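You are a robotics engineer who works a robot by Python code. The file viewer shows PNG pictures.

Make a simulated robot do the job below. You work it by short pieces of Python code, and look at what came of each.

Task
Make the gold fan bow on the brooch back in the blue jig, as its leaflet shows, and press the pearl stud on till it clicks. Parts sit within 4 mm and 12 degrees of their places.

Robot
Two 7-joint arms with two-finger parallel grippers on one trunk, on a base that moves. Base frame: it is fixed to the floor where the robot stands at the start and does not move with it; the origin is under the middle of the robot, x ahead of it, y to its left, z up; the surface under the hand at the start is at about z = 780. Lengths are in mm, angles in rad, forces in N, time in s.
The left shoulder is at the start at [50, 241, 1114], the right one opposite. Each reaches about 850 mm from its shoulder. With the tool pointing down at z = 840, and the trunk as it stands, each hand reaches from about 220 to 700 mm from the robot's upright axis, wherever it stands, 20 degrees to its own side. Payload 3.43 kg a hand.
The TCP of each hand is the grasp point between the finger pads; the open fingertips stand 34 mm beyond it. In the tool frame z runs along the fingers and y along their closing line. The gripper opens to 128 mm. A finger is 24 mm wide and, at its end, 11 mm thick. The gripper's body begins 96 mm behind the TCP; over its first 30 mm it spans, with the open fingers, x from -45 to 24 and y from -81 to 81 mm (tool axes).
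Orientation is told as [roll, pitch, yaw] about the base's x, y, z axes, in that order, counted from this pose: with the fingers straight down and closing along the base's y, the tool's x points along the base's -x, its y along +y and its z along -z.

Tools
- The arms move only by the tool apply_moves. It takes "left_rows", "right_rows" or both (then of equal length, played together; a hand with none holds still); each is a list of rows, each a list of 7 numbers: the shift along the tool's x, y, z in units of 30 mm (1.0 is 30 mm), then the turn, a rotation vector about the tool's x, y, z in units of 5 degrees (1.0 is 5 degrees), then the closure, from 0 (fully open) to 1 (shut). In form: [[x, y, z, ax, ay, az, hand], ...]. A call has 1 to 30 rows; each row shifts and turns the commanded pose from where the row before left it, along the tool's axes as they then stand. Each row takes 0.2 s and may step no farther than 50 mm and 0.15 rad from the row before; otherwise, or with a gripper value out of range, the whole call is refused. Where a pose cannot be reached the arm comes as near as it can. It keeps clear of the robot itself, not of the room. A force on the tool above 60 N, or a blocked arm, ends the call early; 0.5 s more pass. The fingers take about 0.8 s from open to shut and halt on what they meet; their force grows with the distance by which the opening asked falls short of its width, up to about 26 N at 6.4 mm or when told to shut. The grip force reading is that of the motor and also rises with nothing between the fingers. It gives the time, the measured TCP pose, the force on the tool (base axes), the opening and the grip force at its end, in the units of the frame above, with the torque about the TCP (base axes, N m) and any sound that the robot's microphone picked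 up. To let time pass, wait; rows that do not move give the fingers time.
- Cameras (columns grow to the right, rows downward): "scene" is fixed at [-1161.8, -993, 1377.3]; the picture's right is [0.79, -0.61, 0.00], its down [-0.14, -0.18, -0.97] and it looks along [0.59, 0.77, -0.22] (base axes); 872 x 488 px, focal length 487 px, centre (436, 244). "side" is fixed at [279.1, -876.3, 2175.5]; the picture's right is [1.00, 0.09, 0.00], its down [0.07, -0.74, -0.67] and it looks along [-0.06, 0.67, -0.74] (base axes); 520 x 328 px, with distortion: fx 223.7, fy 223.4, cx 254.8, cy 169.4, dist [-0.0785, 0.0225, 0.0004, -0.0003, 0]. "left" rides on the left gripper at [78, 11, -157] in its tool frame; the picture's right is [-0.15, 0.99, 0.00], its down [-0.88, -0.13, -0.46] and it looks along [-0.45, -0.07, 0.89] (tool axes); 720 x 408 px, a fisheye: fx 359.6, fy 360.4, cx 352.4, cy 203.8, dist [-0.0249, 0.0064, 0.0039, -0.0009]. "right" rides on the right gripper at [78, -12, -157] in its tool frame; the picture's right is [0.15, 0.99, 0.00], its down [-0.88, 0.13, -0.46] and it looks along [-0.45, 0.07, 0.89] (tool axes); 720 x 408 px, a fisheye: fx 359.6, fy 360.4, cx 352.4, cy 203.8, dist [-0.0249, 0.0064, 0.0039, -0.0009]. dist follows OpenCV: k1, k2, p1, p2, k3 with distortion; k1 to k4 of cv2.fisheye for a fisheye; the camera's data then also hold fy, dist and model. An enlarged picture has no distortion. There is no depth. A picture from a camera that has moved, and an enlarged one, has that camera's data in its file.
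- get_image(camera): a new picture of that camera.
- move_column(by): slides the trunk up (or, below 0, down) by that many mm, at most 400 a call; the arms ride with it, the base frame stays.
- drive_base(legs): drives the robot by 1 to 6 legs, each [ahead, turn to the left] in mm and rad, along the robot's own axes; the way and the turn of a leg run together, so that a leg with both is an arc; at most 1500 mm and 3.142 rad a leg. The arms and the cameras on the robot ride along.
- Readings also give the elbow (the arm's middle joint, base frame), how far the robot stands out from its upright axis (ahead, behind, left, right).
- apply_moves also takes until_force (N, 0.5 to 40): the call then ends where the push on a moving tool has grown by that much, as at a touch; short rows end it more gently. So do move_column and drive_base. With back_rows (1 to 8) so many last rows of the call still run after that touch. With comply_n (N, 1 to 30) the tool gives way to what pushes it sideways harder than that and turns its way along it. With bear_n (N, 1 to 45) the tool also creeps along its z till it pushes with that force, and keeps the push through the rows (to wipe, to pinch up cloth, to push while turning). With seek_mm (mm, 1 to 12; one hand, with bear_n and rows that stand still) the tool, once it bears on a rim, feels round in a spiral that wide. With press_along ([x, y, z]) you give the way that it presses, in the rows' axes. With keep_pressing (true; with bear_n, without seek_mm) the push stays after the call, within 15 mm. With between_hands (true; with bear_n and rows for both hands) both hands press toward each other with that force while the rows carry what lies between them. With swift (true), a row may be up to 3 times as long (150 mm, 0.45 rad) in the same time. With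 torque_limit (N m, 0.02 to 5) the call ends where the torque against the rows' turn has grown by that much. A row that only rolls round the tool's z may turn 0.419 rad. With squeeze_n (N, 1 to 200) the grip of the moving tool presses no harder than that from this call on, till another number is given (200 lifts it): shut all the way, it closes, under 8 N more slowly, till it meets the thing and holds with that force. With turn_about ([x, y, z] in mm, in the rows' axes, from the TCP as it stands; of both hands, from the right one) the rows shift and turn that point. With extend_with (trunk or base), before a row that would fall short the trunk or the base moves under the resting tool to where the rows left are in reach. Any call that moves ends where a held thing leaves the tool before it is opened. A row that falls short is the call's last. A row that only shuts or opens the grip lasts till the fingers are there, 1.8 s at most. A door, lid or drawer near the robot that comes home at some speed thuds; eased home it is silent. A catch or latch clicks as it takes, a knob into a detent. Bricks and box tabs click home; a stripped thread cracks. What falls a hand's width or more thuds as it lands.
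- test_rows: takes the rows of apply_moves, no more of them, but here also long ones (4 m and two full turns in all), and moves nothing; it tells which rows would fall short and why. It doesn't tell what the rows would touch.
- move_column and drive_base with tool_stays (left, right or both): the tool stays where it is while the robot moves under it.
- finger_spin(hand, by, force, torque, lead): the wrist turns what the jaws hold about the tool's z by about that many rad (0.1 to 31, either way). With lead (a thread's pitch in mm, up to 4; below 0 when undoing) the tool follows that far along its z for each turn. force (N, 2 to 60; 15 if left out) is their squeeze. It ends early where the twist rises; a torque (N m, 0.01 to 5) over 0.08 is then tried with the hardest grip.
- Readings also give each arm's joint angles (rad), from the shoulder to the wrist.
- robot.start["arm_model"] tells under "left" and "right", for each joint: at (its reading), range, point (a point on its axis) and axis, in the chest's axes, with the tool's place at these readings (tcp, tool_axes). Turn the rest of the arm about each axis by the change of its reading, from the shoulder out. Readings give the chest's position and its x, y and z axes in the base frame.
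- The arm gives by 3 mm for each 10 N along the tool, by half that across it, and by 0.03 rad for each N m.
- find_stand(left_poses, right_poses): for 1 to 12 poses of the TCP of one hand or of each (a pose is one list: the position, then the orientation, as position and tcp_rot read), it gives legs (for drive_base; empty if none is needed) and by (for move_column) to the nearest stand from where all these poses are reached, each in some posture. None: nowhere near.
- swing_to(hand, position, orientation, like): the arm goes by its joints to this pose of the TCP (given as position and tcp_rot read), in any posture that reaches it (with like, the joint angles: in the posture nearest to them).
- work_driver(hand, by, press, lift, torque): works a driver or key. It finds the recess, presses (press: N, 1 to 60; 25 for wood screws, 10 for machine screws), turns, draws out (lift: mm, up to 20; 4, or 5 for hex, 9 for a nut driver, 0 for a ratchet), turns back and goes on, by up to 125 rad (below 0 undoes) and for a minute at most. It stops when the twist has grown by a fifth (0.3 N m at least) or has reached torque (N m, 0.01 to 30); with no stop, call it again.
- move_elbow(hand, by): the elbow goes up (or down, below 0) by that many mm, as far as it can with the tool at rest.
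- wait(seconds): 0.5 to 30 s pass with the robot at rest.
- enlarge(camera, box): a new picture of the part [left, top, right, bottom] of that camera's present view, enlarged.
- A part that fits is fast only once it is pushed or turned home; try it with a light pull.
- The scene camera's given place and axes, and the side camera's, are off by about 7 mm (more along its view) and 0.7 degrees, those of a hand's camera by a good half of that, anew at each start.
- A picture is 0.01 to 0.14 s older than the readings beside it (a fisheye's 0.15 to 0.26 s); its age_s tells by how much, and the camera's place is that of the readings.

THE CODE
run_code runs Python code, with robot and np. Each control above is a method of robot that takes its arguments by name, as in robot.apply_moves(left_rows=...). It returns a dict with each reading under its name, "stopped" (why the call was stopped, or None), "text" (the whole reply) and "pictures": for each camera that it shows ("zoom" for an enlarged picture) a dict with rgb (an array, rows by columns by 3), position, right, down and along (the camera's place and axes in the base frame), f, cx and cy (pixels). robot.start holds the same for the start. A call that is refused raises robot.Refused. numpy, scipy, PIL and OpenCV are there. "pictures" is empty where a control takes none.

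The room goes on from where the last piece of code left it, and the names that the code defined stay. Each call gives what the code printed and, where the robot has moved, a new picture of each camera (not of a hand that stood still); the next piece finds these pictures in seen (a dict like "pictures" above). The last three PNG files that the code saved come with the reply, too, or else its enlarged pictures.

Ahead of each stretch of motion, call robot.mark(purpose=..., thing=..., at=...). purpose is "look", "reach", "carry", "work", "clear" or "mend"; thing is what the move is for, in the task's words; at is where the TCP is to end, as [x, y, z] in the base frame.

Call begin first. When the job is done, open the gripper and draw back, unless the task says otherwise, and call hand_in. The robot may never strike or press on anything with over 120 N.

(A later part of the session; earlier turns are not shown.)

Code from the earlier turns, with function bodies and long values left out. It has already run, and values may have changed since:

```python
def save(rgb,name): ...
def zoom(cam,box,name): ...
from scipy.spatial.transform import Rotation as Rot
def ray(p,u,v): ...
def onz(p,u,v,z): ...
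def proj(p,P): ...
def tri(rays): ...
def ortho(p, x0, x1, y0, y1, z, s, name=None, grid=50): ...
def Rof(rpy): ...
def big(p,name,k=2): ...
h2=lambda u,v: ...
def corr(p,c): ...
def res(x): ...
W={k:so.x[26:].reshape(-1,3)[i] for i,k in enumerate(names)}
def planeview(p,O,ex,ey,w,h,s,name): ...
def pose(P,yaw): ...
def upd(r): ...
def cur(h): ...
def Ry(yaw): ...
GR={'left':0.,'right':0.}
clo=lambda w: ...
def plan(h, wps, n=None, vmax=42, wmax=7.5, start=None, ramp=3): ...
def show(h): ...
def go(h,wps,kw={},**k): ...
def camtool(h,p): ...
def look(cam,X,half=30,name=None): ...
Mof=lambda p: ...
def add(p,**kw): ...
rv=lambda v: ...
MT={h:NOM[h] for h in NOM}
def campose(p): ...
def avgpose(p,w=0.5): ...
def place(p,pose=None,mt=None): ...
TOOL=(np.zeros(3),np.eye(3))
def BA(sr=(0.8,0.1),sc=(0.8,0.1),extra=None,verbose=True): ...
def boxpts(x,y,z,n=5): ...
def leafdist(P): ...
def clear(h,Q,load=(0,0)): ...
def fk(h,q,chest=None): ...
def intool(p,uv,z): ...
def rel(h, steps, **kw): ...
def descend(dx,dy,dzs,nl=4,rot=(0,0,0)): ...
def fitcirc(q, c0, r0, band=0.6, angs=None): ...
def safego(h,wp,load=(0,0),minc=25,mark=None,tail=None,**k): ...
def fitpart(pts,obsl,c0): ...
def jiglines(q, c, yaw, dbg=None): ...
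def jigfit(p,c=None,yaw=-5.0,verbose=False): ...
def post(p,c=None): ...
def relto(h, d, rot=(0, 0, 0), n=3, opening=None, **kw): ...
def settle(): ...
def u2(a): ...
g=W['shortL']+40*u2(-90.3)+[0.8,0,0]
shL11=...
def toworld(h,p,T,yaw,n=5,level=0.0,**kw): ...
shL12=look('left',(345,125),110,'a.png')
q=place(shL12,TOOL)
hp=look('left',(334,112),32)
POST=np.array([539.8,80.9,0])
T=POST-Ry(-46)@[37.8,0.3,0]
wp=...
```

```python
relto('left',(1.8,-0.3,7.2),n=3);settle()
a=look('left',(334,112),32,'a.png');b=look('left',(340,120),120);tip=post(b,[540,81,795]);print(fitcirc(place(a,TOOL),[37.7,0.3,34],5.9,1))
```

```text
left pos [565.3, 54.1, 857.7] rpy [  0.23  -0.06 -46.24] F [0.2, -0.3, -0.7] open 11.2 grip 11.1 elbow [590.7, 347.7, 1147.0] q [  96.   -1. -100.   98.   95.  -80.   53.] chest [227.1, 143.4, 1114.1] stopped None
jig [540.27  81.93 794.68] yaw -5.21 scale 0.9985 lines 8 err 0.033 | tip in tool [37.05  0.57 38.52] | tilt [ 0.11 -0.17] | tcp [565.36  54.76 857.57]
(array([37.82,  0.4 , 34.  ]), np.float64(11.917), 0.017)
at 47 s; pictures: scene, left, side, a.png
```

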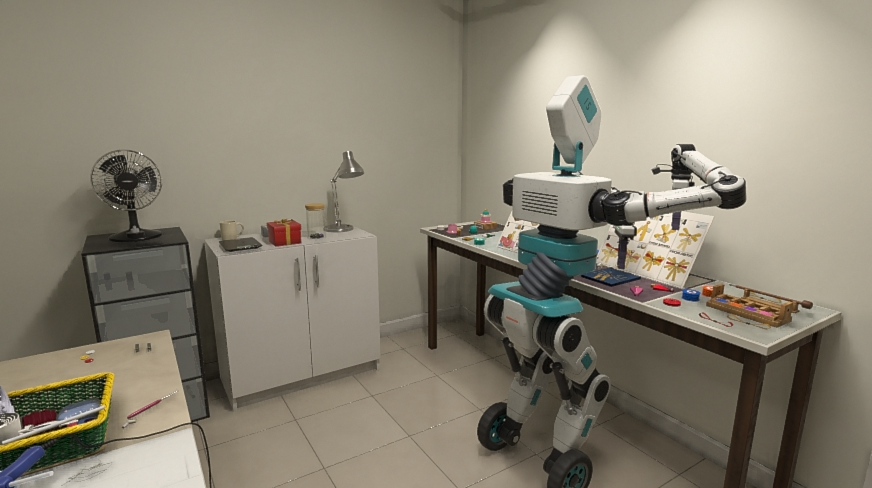

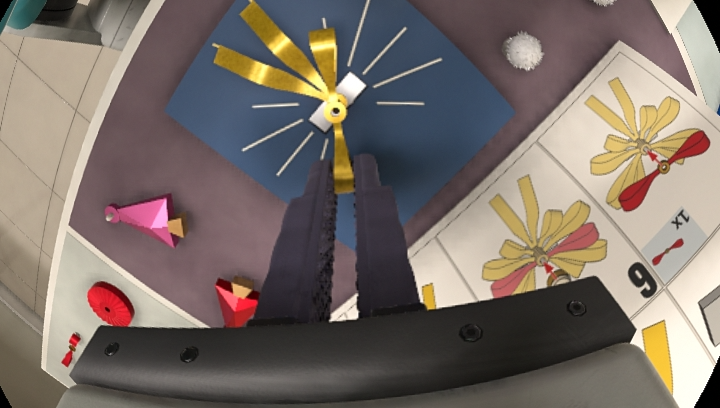

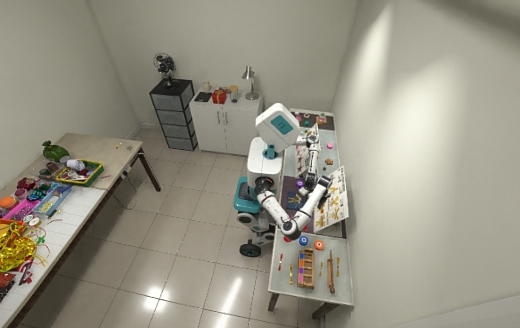

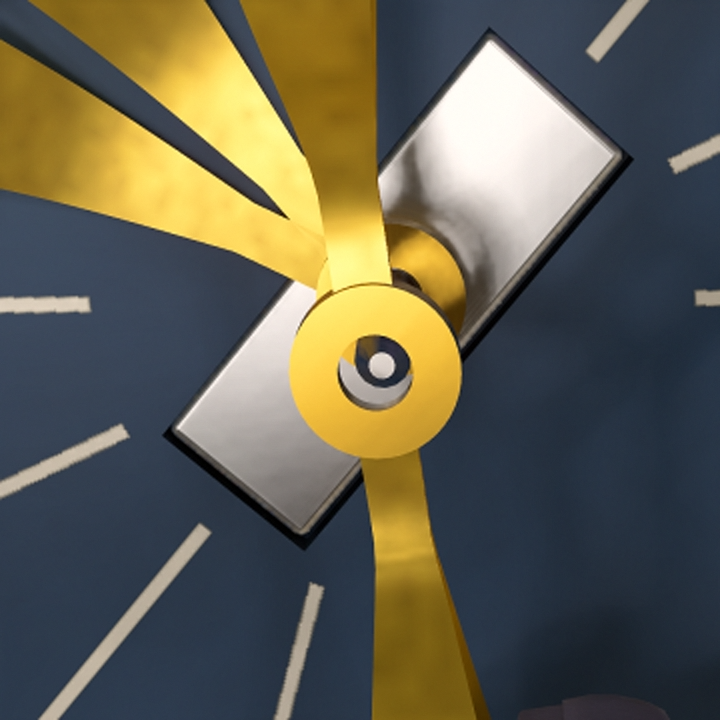

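```python
rel('left',[(-0.4,0.15,1.5),(0,0,2),(0,0,2),(0,0,2.5),(0,0,3.5),(0,0,4),(0,0,4),(0,0,2.5)],until_force=3);settle()
a=look('left',(334,112),32,'a.png');b=look('left',(340,120),120,'b.png');tip=post(b,[540,81,795]);print(fitcirc(place(a,TOOL),[37.7,0.3,34],5.9,1));sc8=zoom('scene',[580,252,640,290],'c.png')
```

```text
left pos [566.2, 53.2, 834.8] rpy [  0.23  -0.06 -46.24] F [-0.2, 1.1, -0.2] open 11.2 grip 11.3 elbow [592.5, 344.9, 1134.0] q [  94.   -1. -102.   97.   93.  -78.   53.] chest [227.1, 143.4, 1114.1] stopped None
jig [541.12  81.57 794.65] yaw -5.21 scale 0.9982 lines 8 err 0.029 | tip in tool [37.33  1.19 16.28] | tilt [ 0.16 -0.21] | tcp [566.    53.78 835.33]
(array([37.81,  0.36, 34.  ]), np.float64(11.907), 0.007)
c.png (488, 872, 3) 6249.1
at 50 s; pictures: scene, left, side, a.png, b.png, c.png
```

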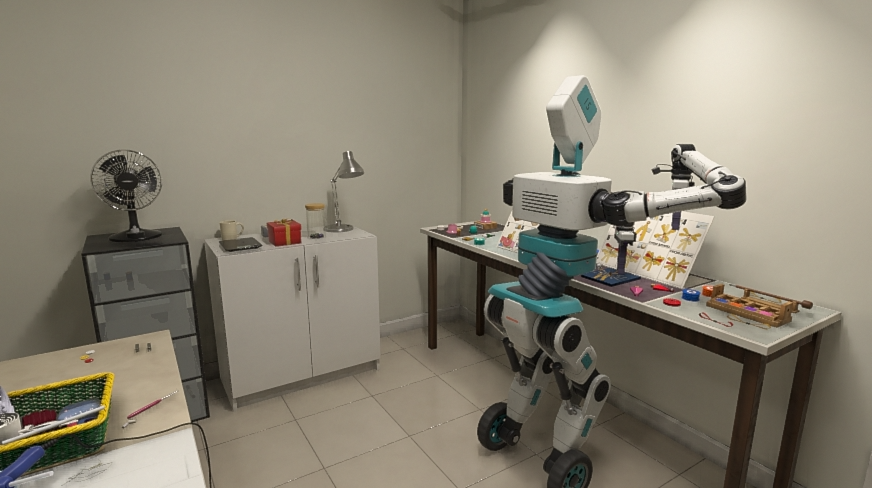

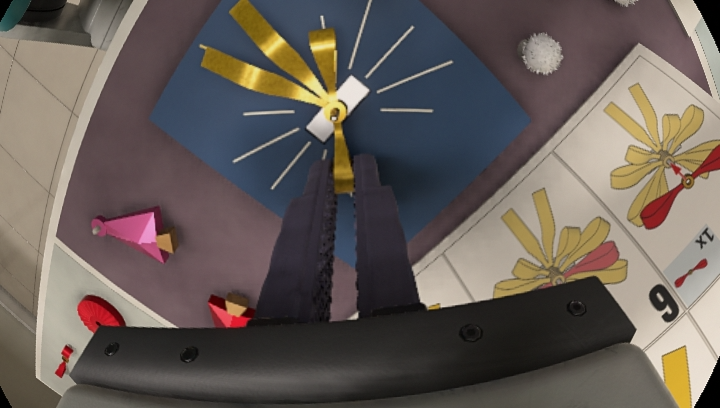

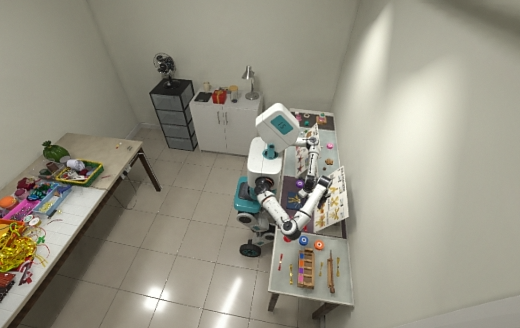

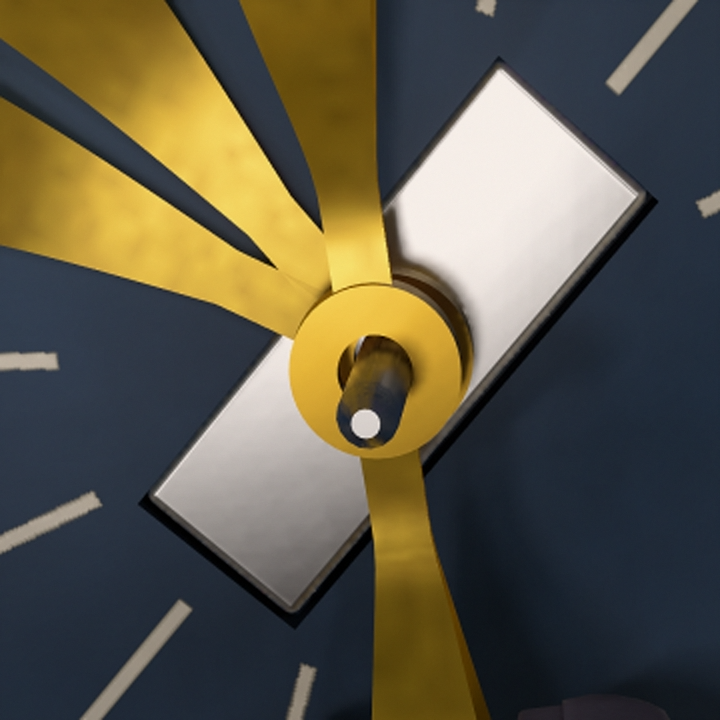

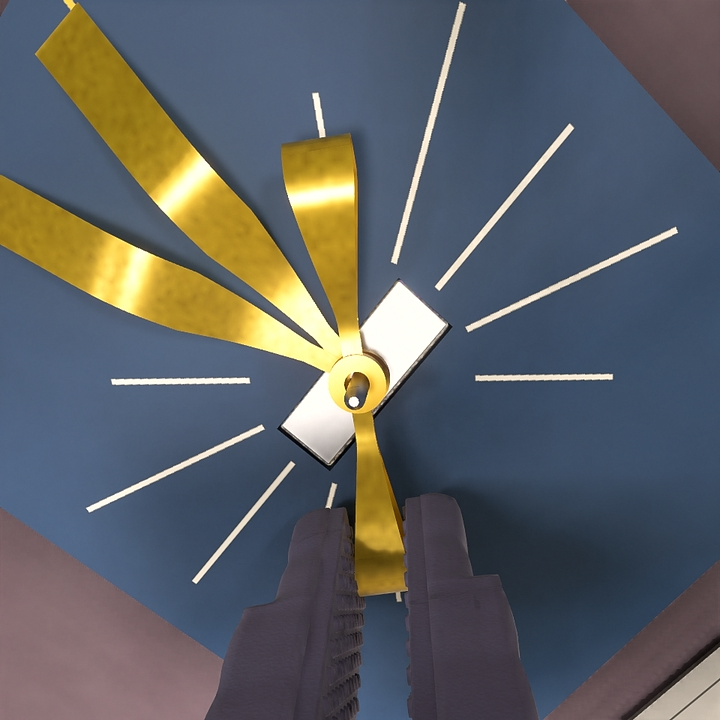

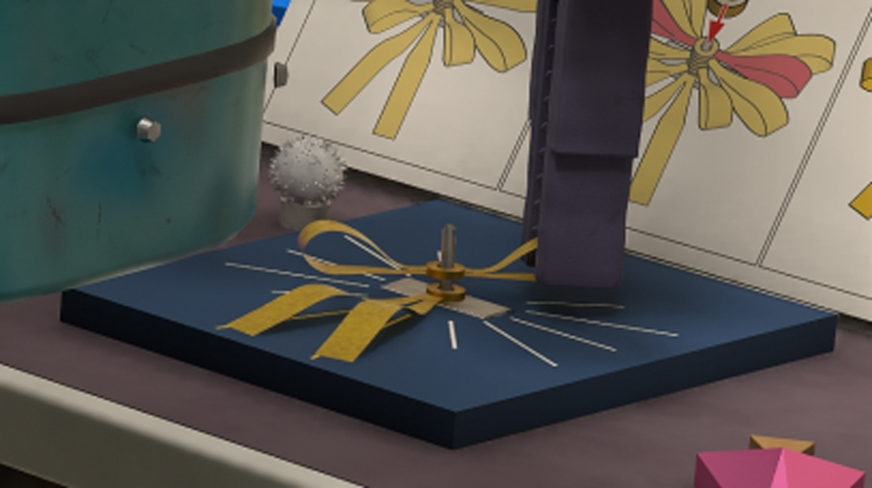

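```python
rel('left',[(-0.3,0.7,1.5),(0,0,1.7)],until_force=3)
robot.mark(purpose='clear',thing='short gold loop',at=[566,53,885])
rel('left',[(0,0,0,0,0,0,20),(0,0,0),(0,0,-8),(0,0,-17),(0,0,-17),(0,0,-8)]);settle()
a=look('left',(331,85),32,'a.png');b=look('left',(340,110),110,'b.png');tip=post(b,[540,81,795]);sc8=zoom('scene',[580,252,640,290],'c.png')
```

```text
left pos [566.0, 52.9, 832.7] rpy [  0.23  -0.17 -46.24] F [0.1, -0.5, -0.1] open 11.2 grip 11.3 elbow [594.7, 346.4, 1131.4] q [  94.   -1. -102.   97.   92.  -78.   53.] chest [227.1, 143.4, 1114.1] stopped None
left pos [566.5, 54.2, 883.5] rpy [  0.11  -0.17 -46.24] F [0.0, -0.3, -0.6] open 20.3 grip 0.0 elbow [589.5, 349.3, 1160.1] q [ 99.  -1. -97.  98.  98. -82.  52.] chest [227.0, 143.4, 1113.8] stopped None
jig [540.97  82.22 794.81] yaw -5.2 scale 0.9992 lines 9 err 0.039 | tip in tool [38.61  0.65 63.7 ] | tilt [ 0.13 -0.19] | tcp [566.95  53.84 882.9 ]
c.png (488, 872, 3) 6249.1
at 53 s; pictures: scene, left, side, a.png, b.png, c.png
```

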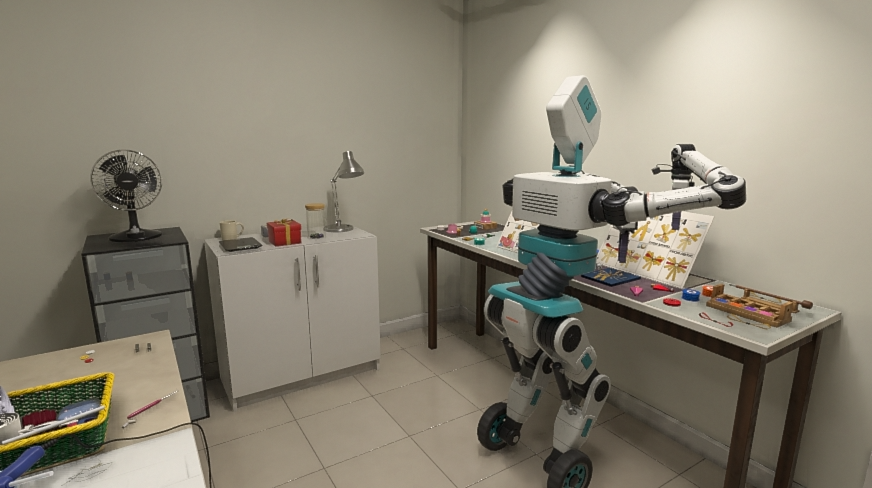

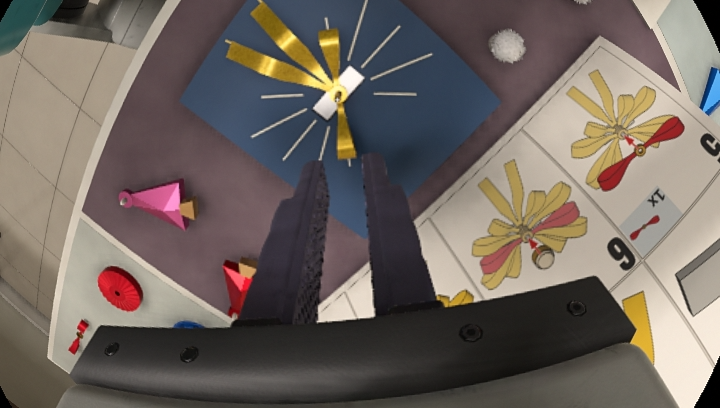

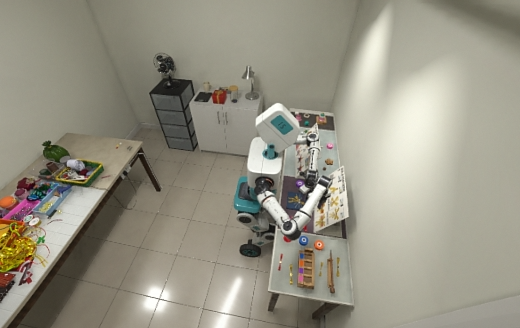

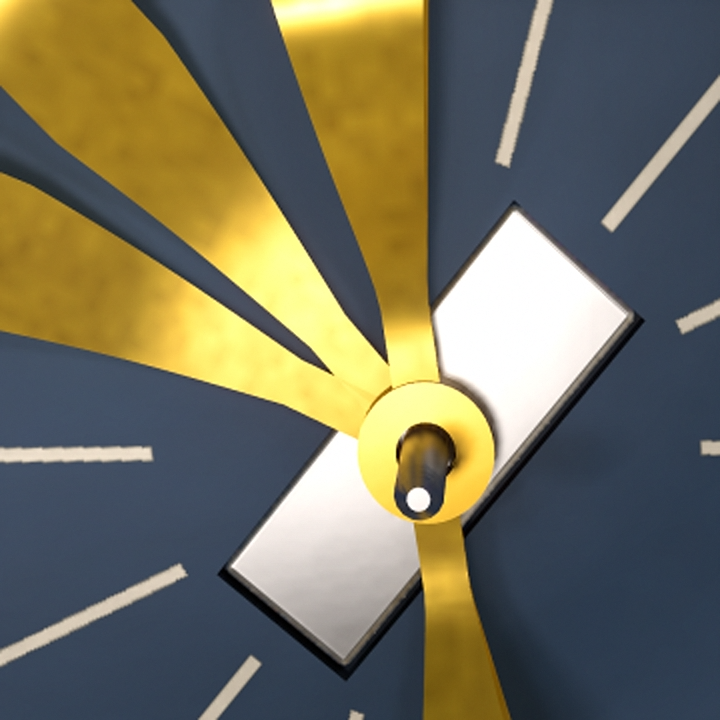

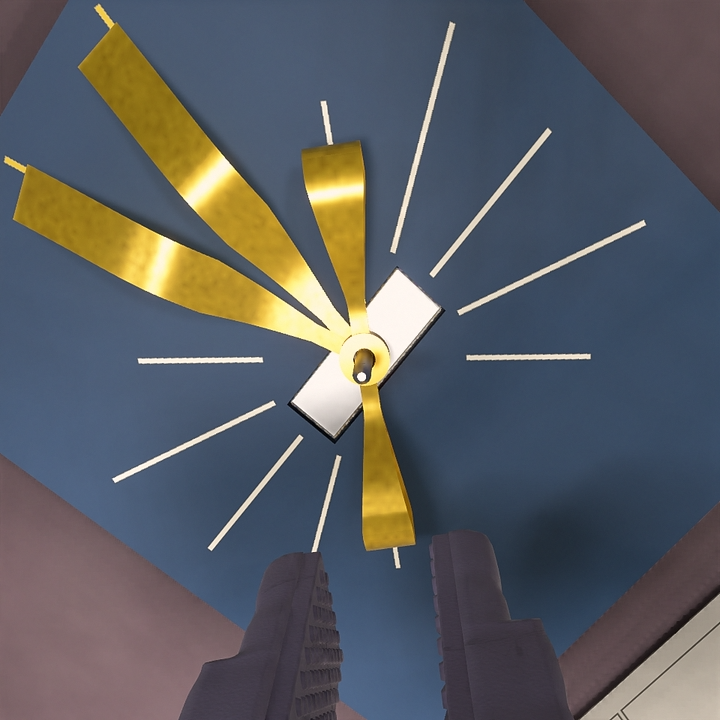

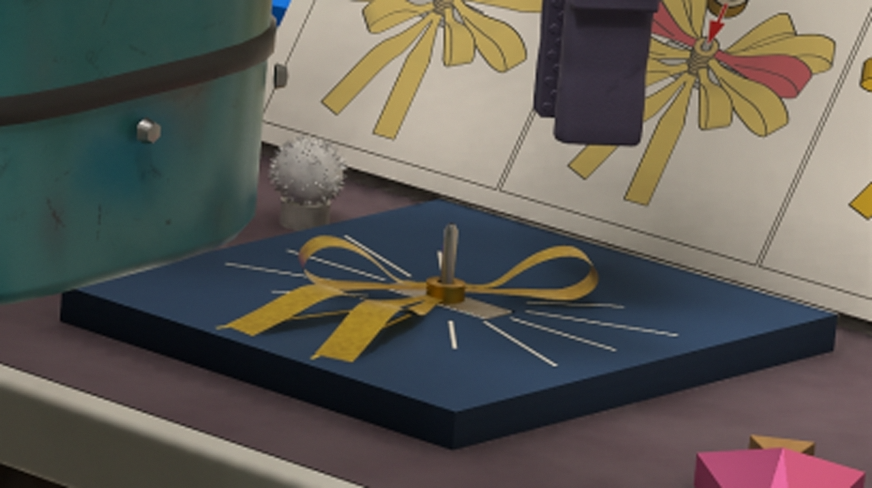

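```python
g=W['shortR']+39*u2(-104.8)+[1,0,0];print(g)
wr=[(612,-300,1005,-80,35),(g[0]-2,g[1]+12,925,-102,21),(g[0],g[1],890,-104.8,21),(g[0],g[1],858,-104.8,21)]
rr,Qr=plan('right',wr);wl=[(560,110,935,-48,30),(538,280,985,-55,34),(535,430,1000,-60,34)];lr,Ql=plan('left',wl)
n=max(len(rr),len(lr));rr,Qr=plan('right',wr,n=n);lr,Ql=plan('left',wl,n=n)
print(n,clear('right',Qr),clear('left',Ql));t=robot.test_rows(left_rows=lr,right_rows=rr)['text'];print(t)
if t.startswith('every'):
    robot.mark(purpose='reach',thing='second short gold loop',at=[float(g[0]),float(g[1]),818])
    upd(robot.apply_moves(left_rows=lr,right_rows=rr));GR['left']=lr[-1][6];GR['right']=rr[-1][6];settle();show('left');show('right')
    pA=look('right',(360,125),110,'a.png')
    q=place(pA);c=fitcirc(q,[*W['shortR'][:2],782.4],5.9,2.5);print(c,avgpose(pA)[0])
    c=c[0];ortho(q,c[0]-55,c[0]+45,c[1]-65,c[1]+55,790,8,'b.png',5)
```

```text
[ 640.5  -441.61  784.05]
12 [107. 100.  97. 103. 122. 146. 154. 154. 164. 173. 171. 169.] [ 80.  92. 108. 105.  86.  60.  41.  35.  39.  43.  44.  45.]
every row is in reach
left pos [533.7, 430.3, 998.8] rpy [ -0.4    0.11 -59.7 ] F [0.2, 0.0, -0.9] open 33.3 grip 0.0 elbow [384.3, 676.0, 1147.2] q [ 108.   76.  -81.  133.  112. -106.    2.] chest [227.1, 143.4, 1113.9] stopped None
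right pos [641.3, -443.4, 859.4] rpy [   0.     -0.11 -104.85] F [-0.9, -1.3, -0.1] open 20.4 grip 0.0 elbow [343.9, -399.9, 1118.8] q [ 93.  78. -98.  76. -88.  86. -79.] chest [227.1, 143.4, 1113.9] stopped None
(array([ 648.66, -403.11,  782.4 ]), np.float64(11.051), 0.391) [ 641.2  -442.69  859.46]
at 56 s; pictures: scene, right, left, side, a.png, b.png
```

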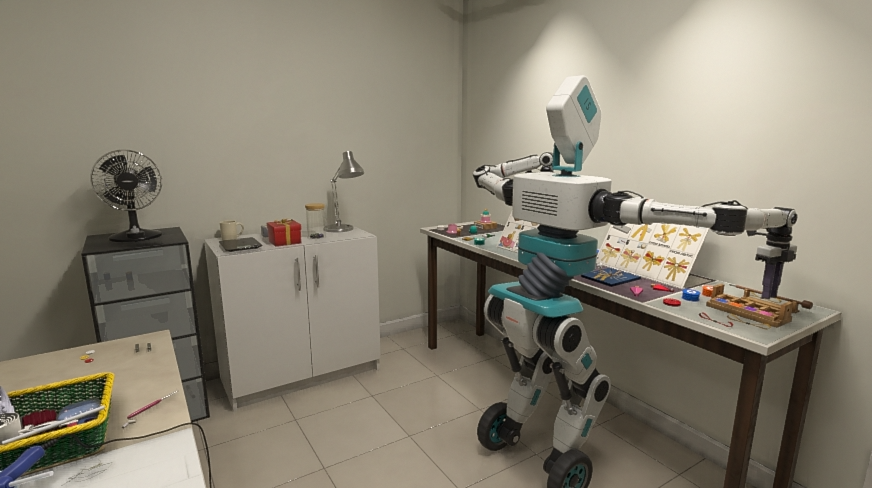

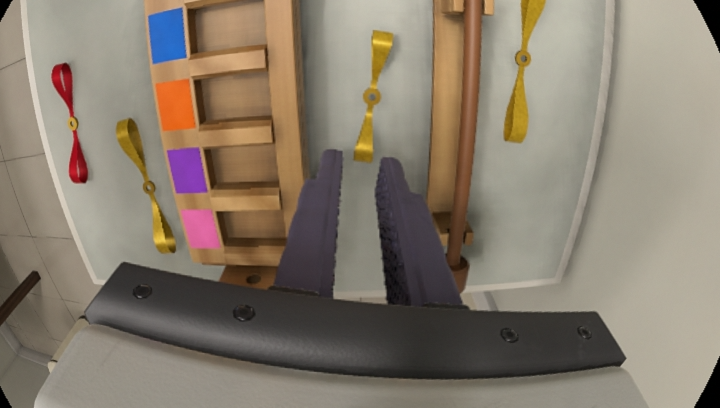

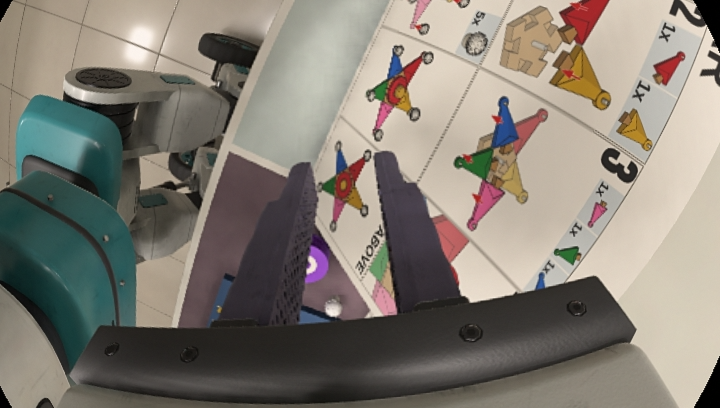

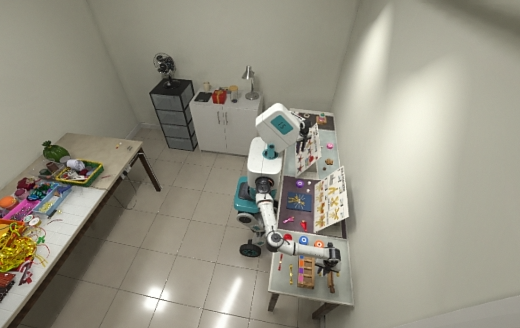

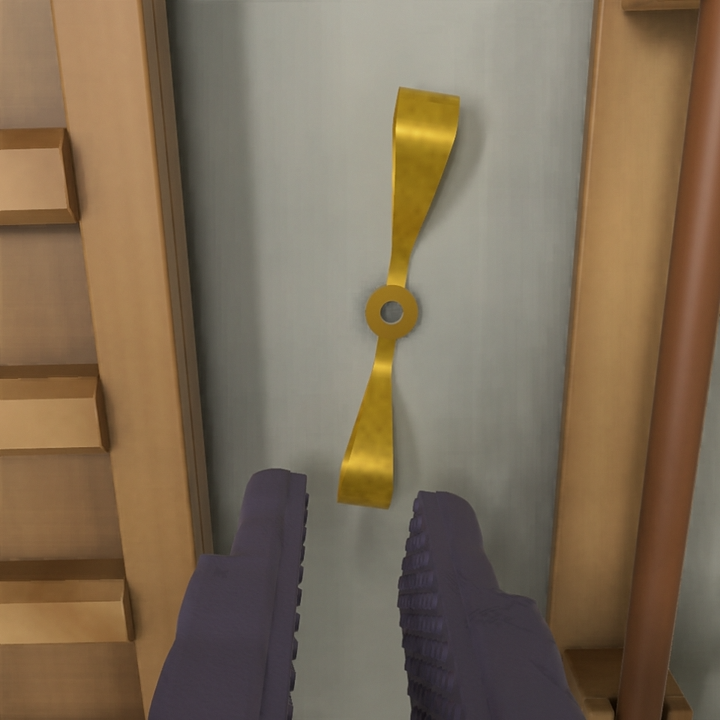

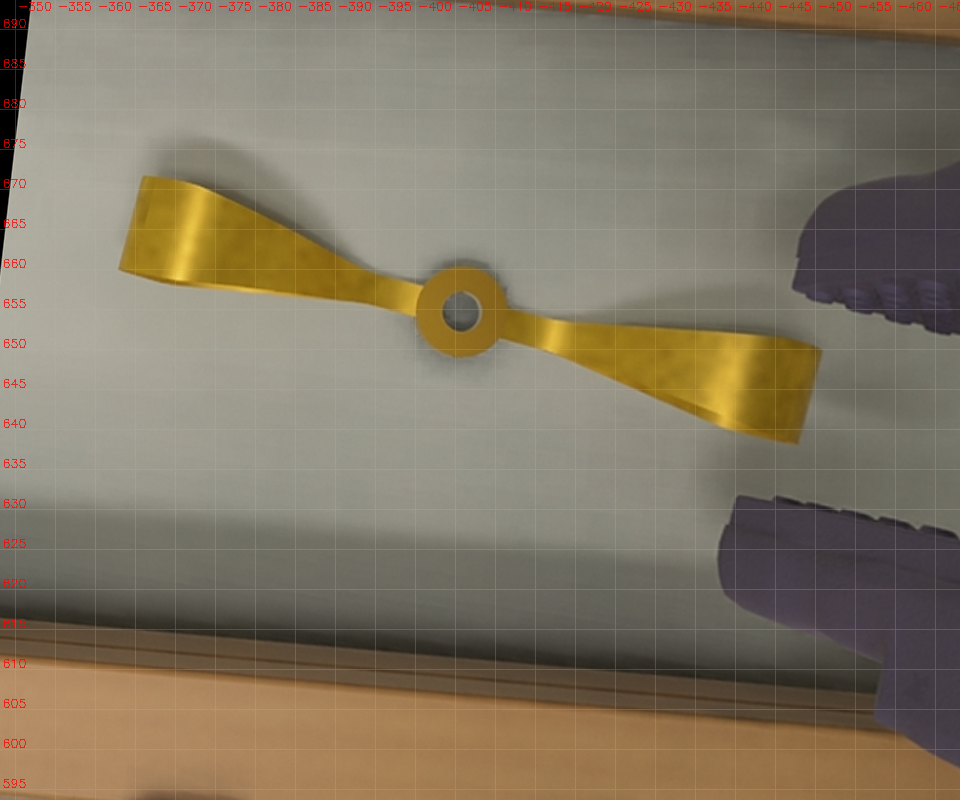

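```python
def loopfit(p,ring_uv,far,near,zend=790):
    q=place(p);c=fitcirc(q,onz(q,*ring_uv,782.4),5.9,0.8)
    e1=np.mean([onz(q,*u,zend) for u in far],0);e2=np.mean([onz(q,*u,zend) for u in near],0);d=e2-e1
    yaw=np.degrees(np.arctan2(d[1],d[0]));P,R=avgpose(p)
    print('ring',c,'yaw',yaw,'len',np.linalg.norm(d),'mid',(e1+e2)/2,'ring in tool',R.T@(c[0]-P));return c[0],yaw
c,yaw=loopfit(pA,(392,312),[(399,87),(460,96)],[(337.5,502),(390,509)])
print(intool(pA,(306,475),34),intool(pA,(418,492),34))
pg2=look('right',(520,75),75,'a.png');pg1=look('right',(115,160),105,'b.png');pf=look('right',(361,165),35,'c.png')
```

```text
ring (array([ 654.99, -407.19,  782.4 ]), np.float64(11.778), 0.049) yaw -104.2556932306018 len 87.62653725323304 mid [ 655.19 -406.91  790.  ] ring in tool [37.99  4.24 76.99]
[ 12.08 -10.37  34.  ] [11.83 12.08 34.  ]
at 56 s; pictures: a.png, b.png, c.png
```

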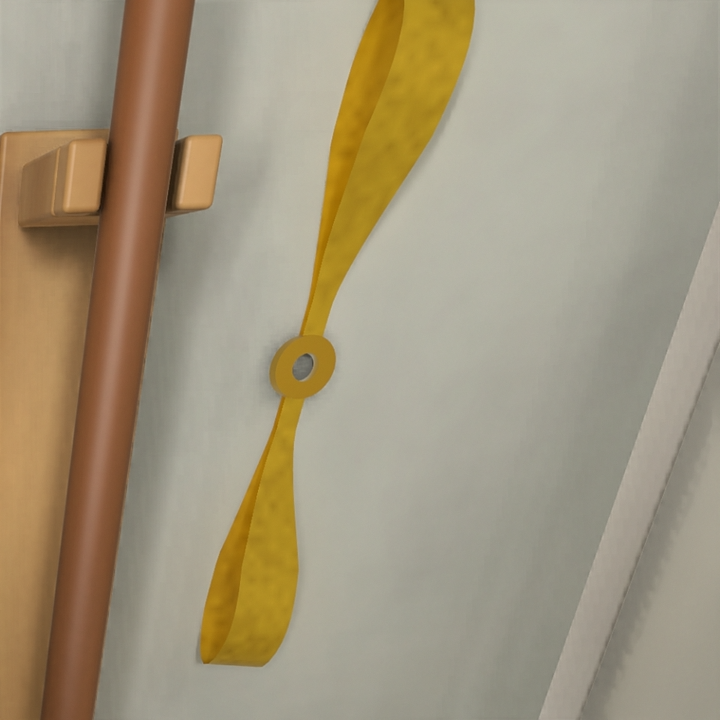

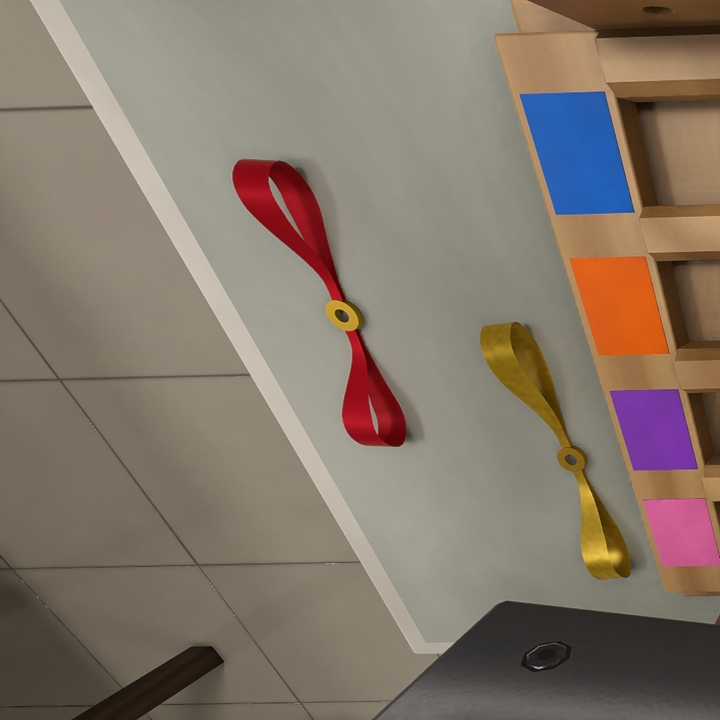

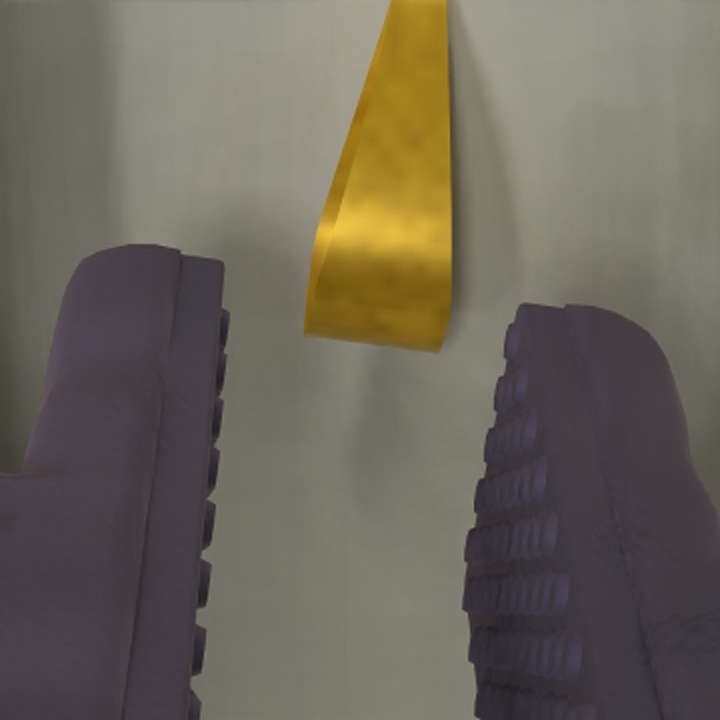

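```python
f1,f2=intool(pf,(223,260),34),intool(pf,(521,303),34);print(f1,f2)
MT['right']=(MT['right'][0]-[0,(f1[1]+f2[1])/2,0],MT['right'][1])
c,yaw=loopfit(pA,(392,312),[(399,87),(460,96)],[(337.5,502),(390,509)])
print('gold2',onz(place(pg2),305,367,782.4),'red',onz(place(pg1),342,316,782.4),'gold1',onz(place(pg1),570,459.5,782.4))
g=c+38.5*u2(yaw)
toworld('right',pA,(g[0],g[1],818),yaw,n=6)
rel('right',[(0,0,0,0,0,0,0)],squeeze_n=10)
pB=look('right',(360,125),110,'a.png');a=look('right',(370,112),32,'b.png')
ring=fitcirc(place(a,TOOL),[38.5,0,35],5.9,2.5);print(ring)
```

```text
[ 12.28 -10.37  34.  ] [12.2  12.22 34.  ]
ring (array([ 654.09, -406.95,  782.4 ]), np.float64(11.778), 0.049) yaw -104.25569323060172 len 87.62659156732042 mid [ 654.3  -406.67  790.  ] ring in tool [37.99  3.31 76.99]
gold2 [ 762.23 -385.44  782.4 ] red [ 404.75 -381.48  782.4 ] gold1 [ 468.67 -450.76  782.4 ]
right pos [643.9, -444.1, 816.5] rpy [   0.     -0.11 -104.28] F [0.4, -0.8, 0.0] open 20.4 grip 0.1 elbow [353.1, -399.7, 1112.5] q [ 88.  76. -99.  74. -87.  79. -81.] chest [227.0, 143.4, 1113.9] stopped None
right pos [643.9, -444.0, 816.4] rpy [   0.     -0.11 -104.28] F [-0.2, 0.6, -0.4] open 11.6 grip 10.6 elbow [353.1, -399.7, 1112.5] q [ 88.  76. -99.  74. -87.  79. -81.] chest [227.1, 143.4, 1113.9] stopped None
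(array([38.33, -0.21, 35.  ]), np.float64(11.812), 0.025)
at 59 s; pictures: scene, right, side, a.png, b.png
```

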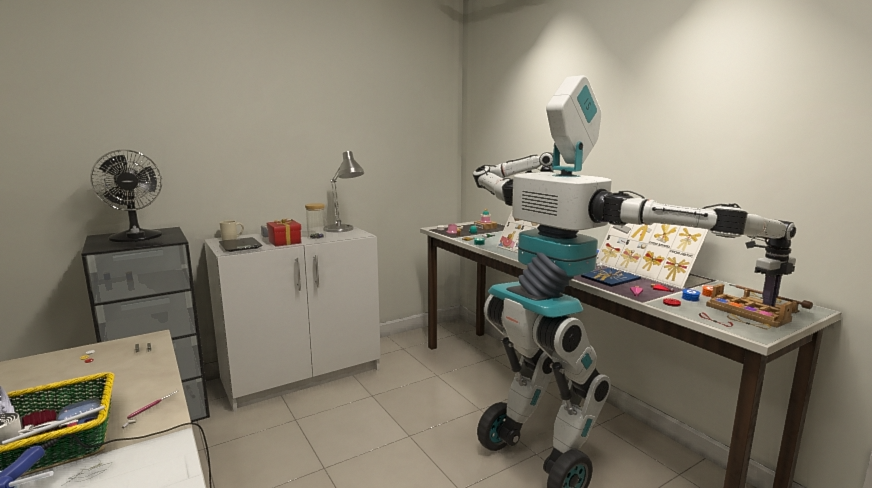

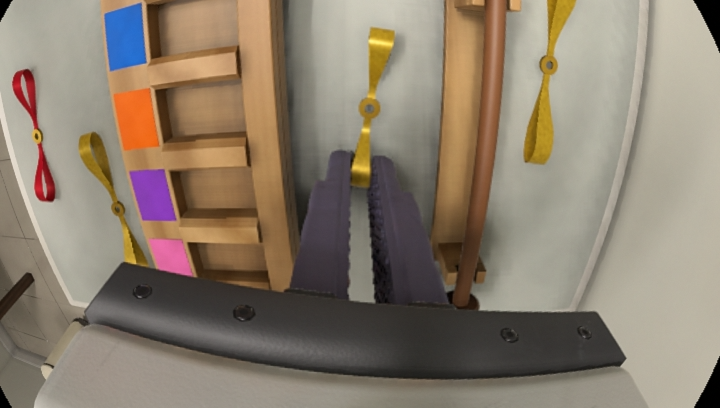

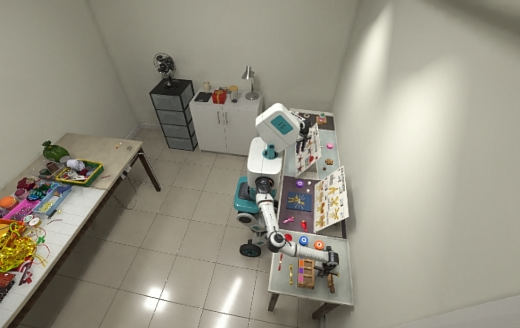

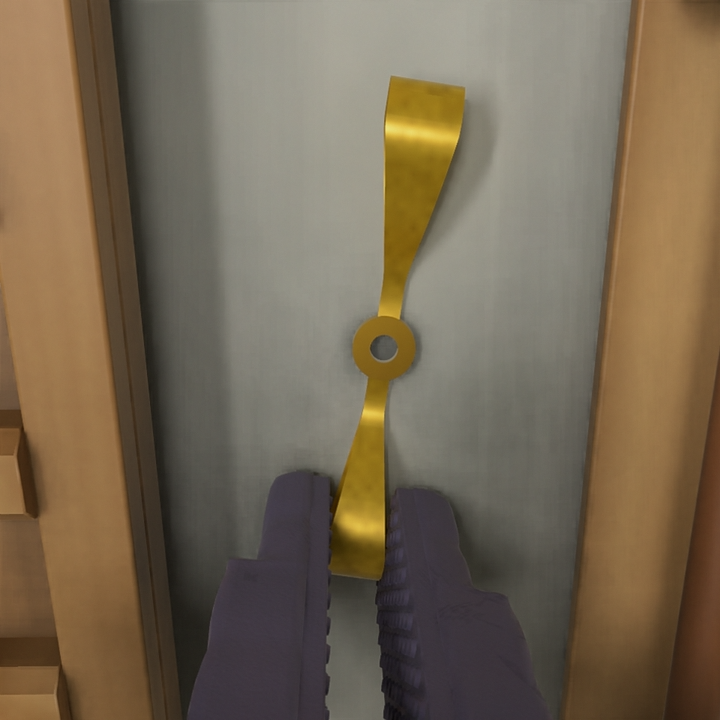

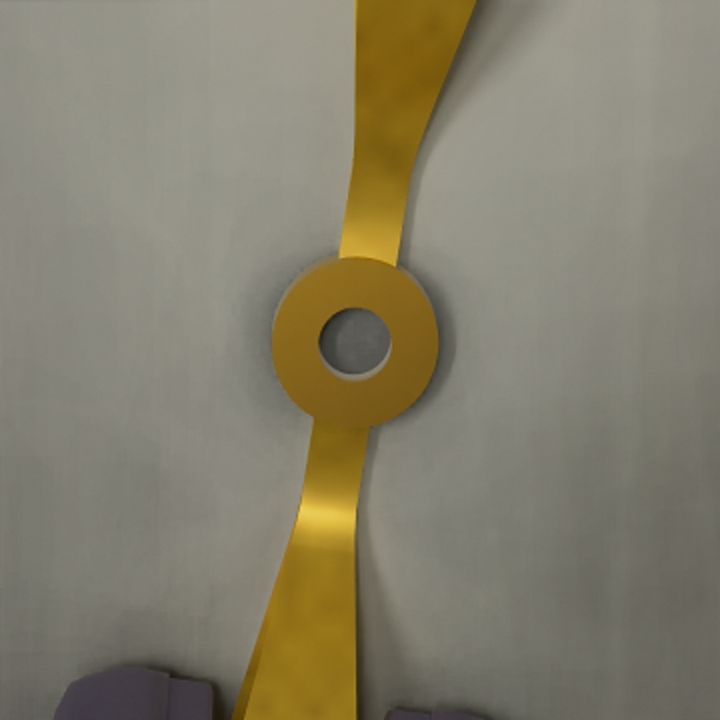

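```python
POSTR=np.array([539.5,81,0]);T=POSTR-Ry(35.8)@[38.3,-0.2,0];print(T)
def state(h,ringguess,uv=None,save_=True):
    a=look(h,uv if uv is not None else tuple(proj(place(dict(BASE[h]),TOOL),ringguess)[0]),32,'a.png' if save_ else None)
    b=look(h,(365,125) if h=='right' else (340,125),125,'b.png' if save_ else None)
    tip=post(b,[539.5,81,794.5]);rg=fitcirc(place(a,TOOL),ringguess,5.9,1.0);print('ring',rg,'tip-ring',tip-rg[0]);return a,b,tip,rg[0]
BASE={h:{**p['base'],'base':p['base'],'cam':h,'id':-1} for h,p in(('right',pB),('left',shL12))}
wp=[(644,-444,885,-104.3,None),(620,-335,935,-85,None),(562,-130,940,-35,None),(558,45,925,18,None),(T[0],T[1],897,35.8,None),(T[0],T[1],866,35.8,None)]
if safego('right',wp,(0,82),mark=('carry','second short gold loop',[T[0],T[1],836]),tail=35):
    settle();a,b,tip,rg=state('right',[38.3,-0.2,35]);sc8=zoom('scene',[580,252,640,290],'c.png')
```

```text
[570.45 103.57   0.  ]
24 [168. 171. 169. 145. 119.  91.  82.  89.  91.  86.  88.  96. 101. 105. 109. 113. 115. 113. 111. 109. 103.  92.  78.  71.] every row is in reach
right pos [568.3, 103.2, 866.5] rpy [-0.06  0.   35.81] F [-0.7, 0.1, -0.8] open 11.6 grip 10.7 elbow [564.1, -195.4, 1130.2] q [  93.   20.  -95.  115.  -89.   85. -123.] chest [227.0, 143.3, 1113.6] stopped None
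jig [539.13  79.41 793.53] yaw -4.95 scale 0.9958 lines 8 err 0.034 | tip in tool [38.48 -2.77 48.61] | tilt [0.12 0.1 ] | tcp [568.61 104.16 866.52]
ring (array([38.39, -0.31, 35.  ]), np.float64(11.86), 0.023) tip-ring [ 0.1  -2.46 13.61]
c.png (488, 872, 3) 6249.1
at 65 s; pictures: scene, right, side, a.png, b.png, c.png
```

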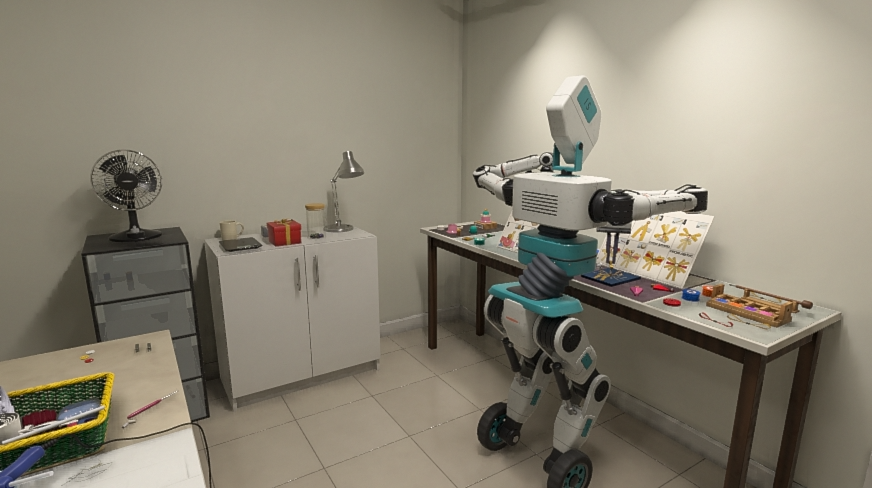

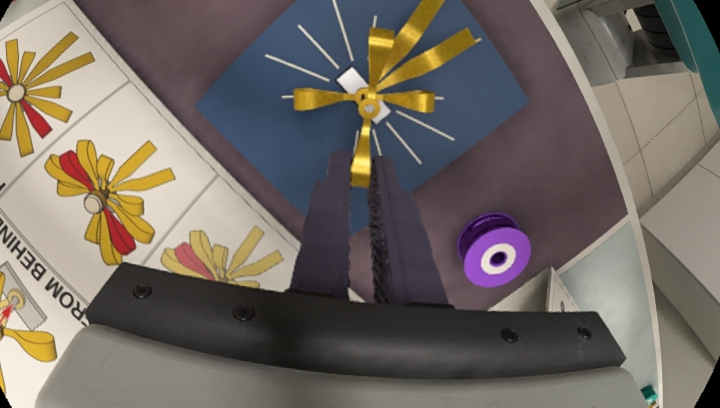

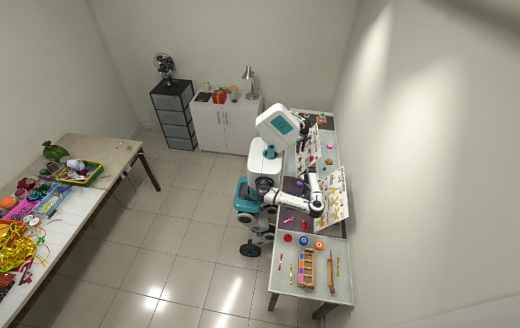

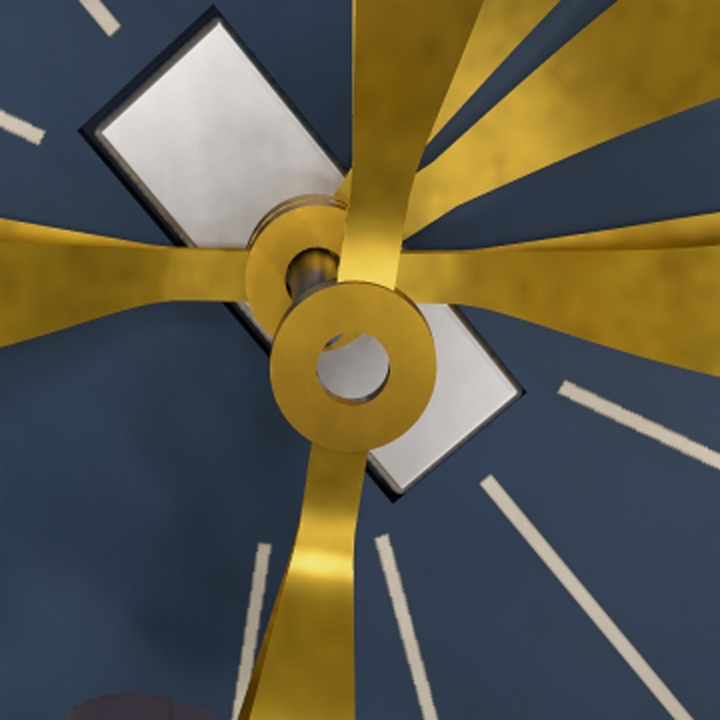

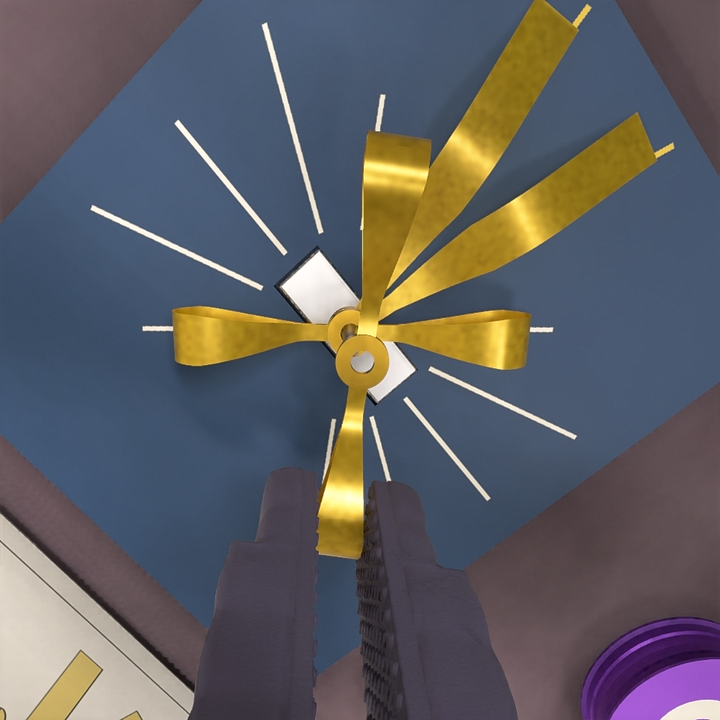

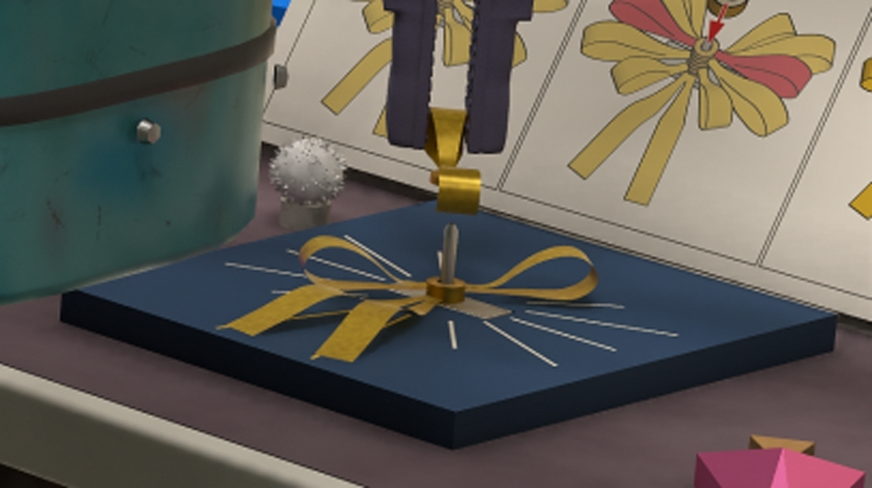

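```python
relto('right',(0.1,-2.3,10),n=3);settle();a,b,tip,rg=state('right',rg)
```

```text
right pos [570.7, 102.0, 856.3] rpy [-0.06 -0.11 35.81] F [0.6, -0.1, 0.5] open 11.6 grip 10.4 elbow [564.4, -200.4, 1119.6] q [  92.   20.  -96.  115.  -91.   85. -123.] chest [227.1, 143.4, 1113.6] stopped None
jig [540.99  78.75 793.46] yaw -4.94 scale 0.9953 lines 8 err 0.038 | tip in tool [38.3  -1.31 38.67] | tilt [0.11 0.13] | tcp [571.19 102.23 856.5 ]
ring (array([38.36, -0.31, 35.  ]), np.float64(11.834), 0.019) tip-ring [-0.06 -0.99  3.67]
at 66 s; pictures: scene, right, side, a.png, b.png
```

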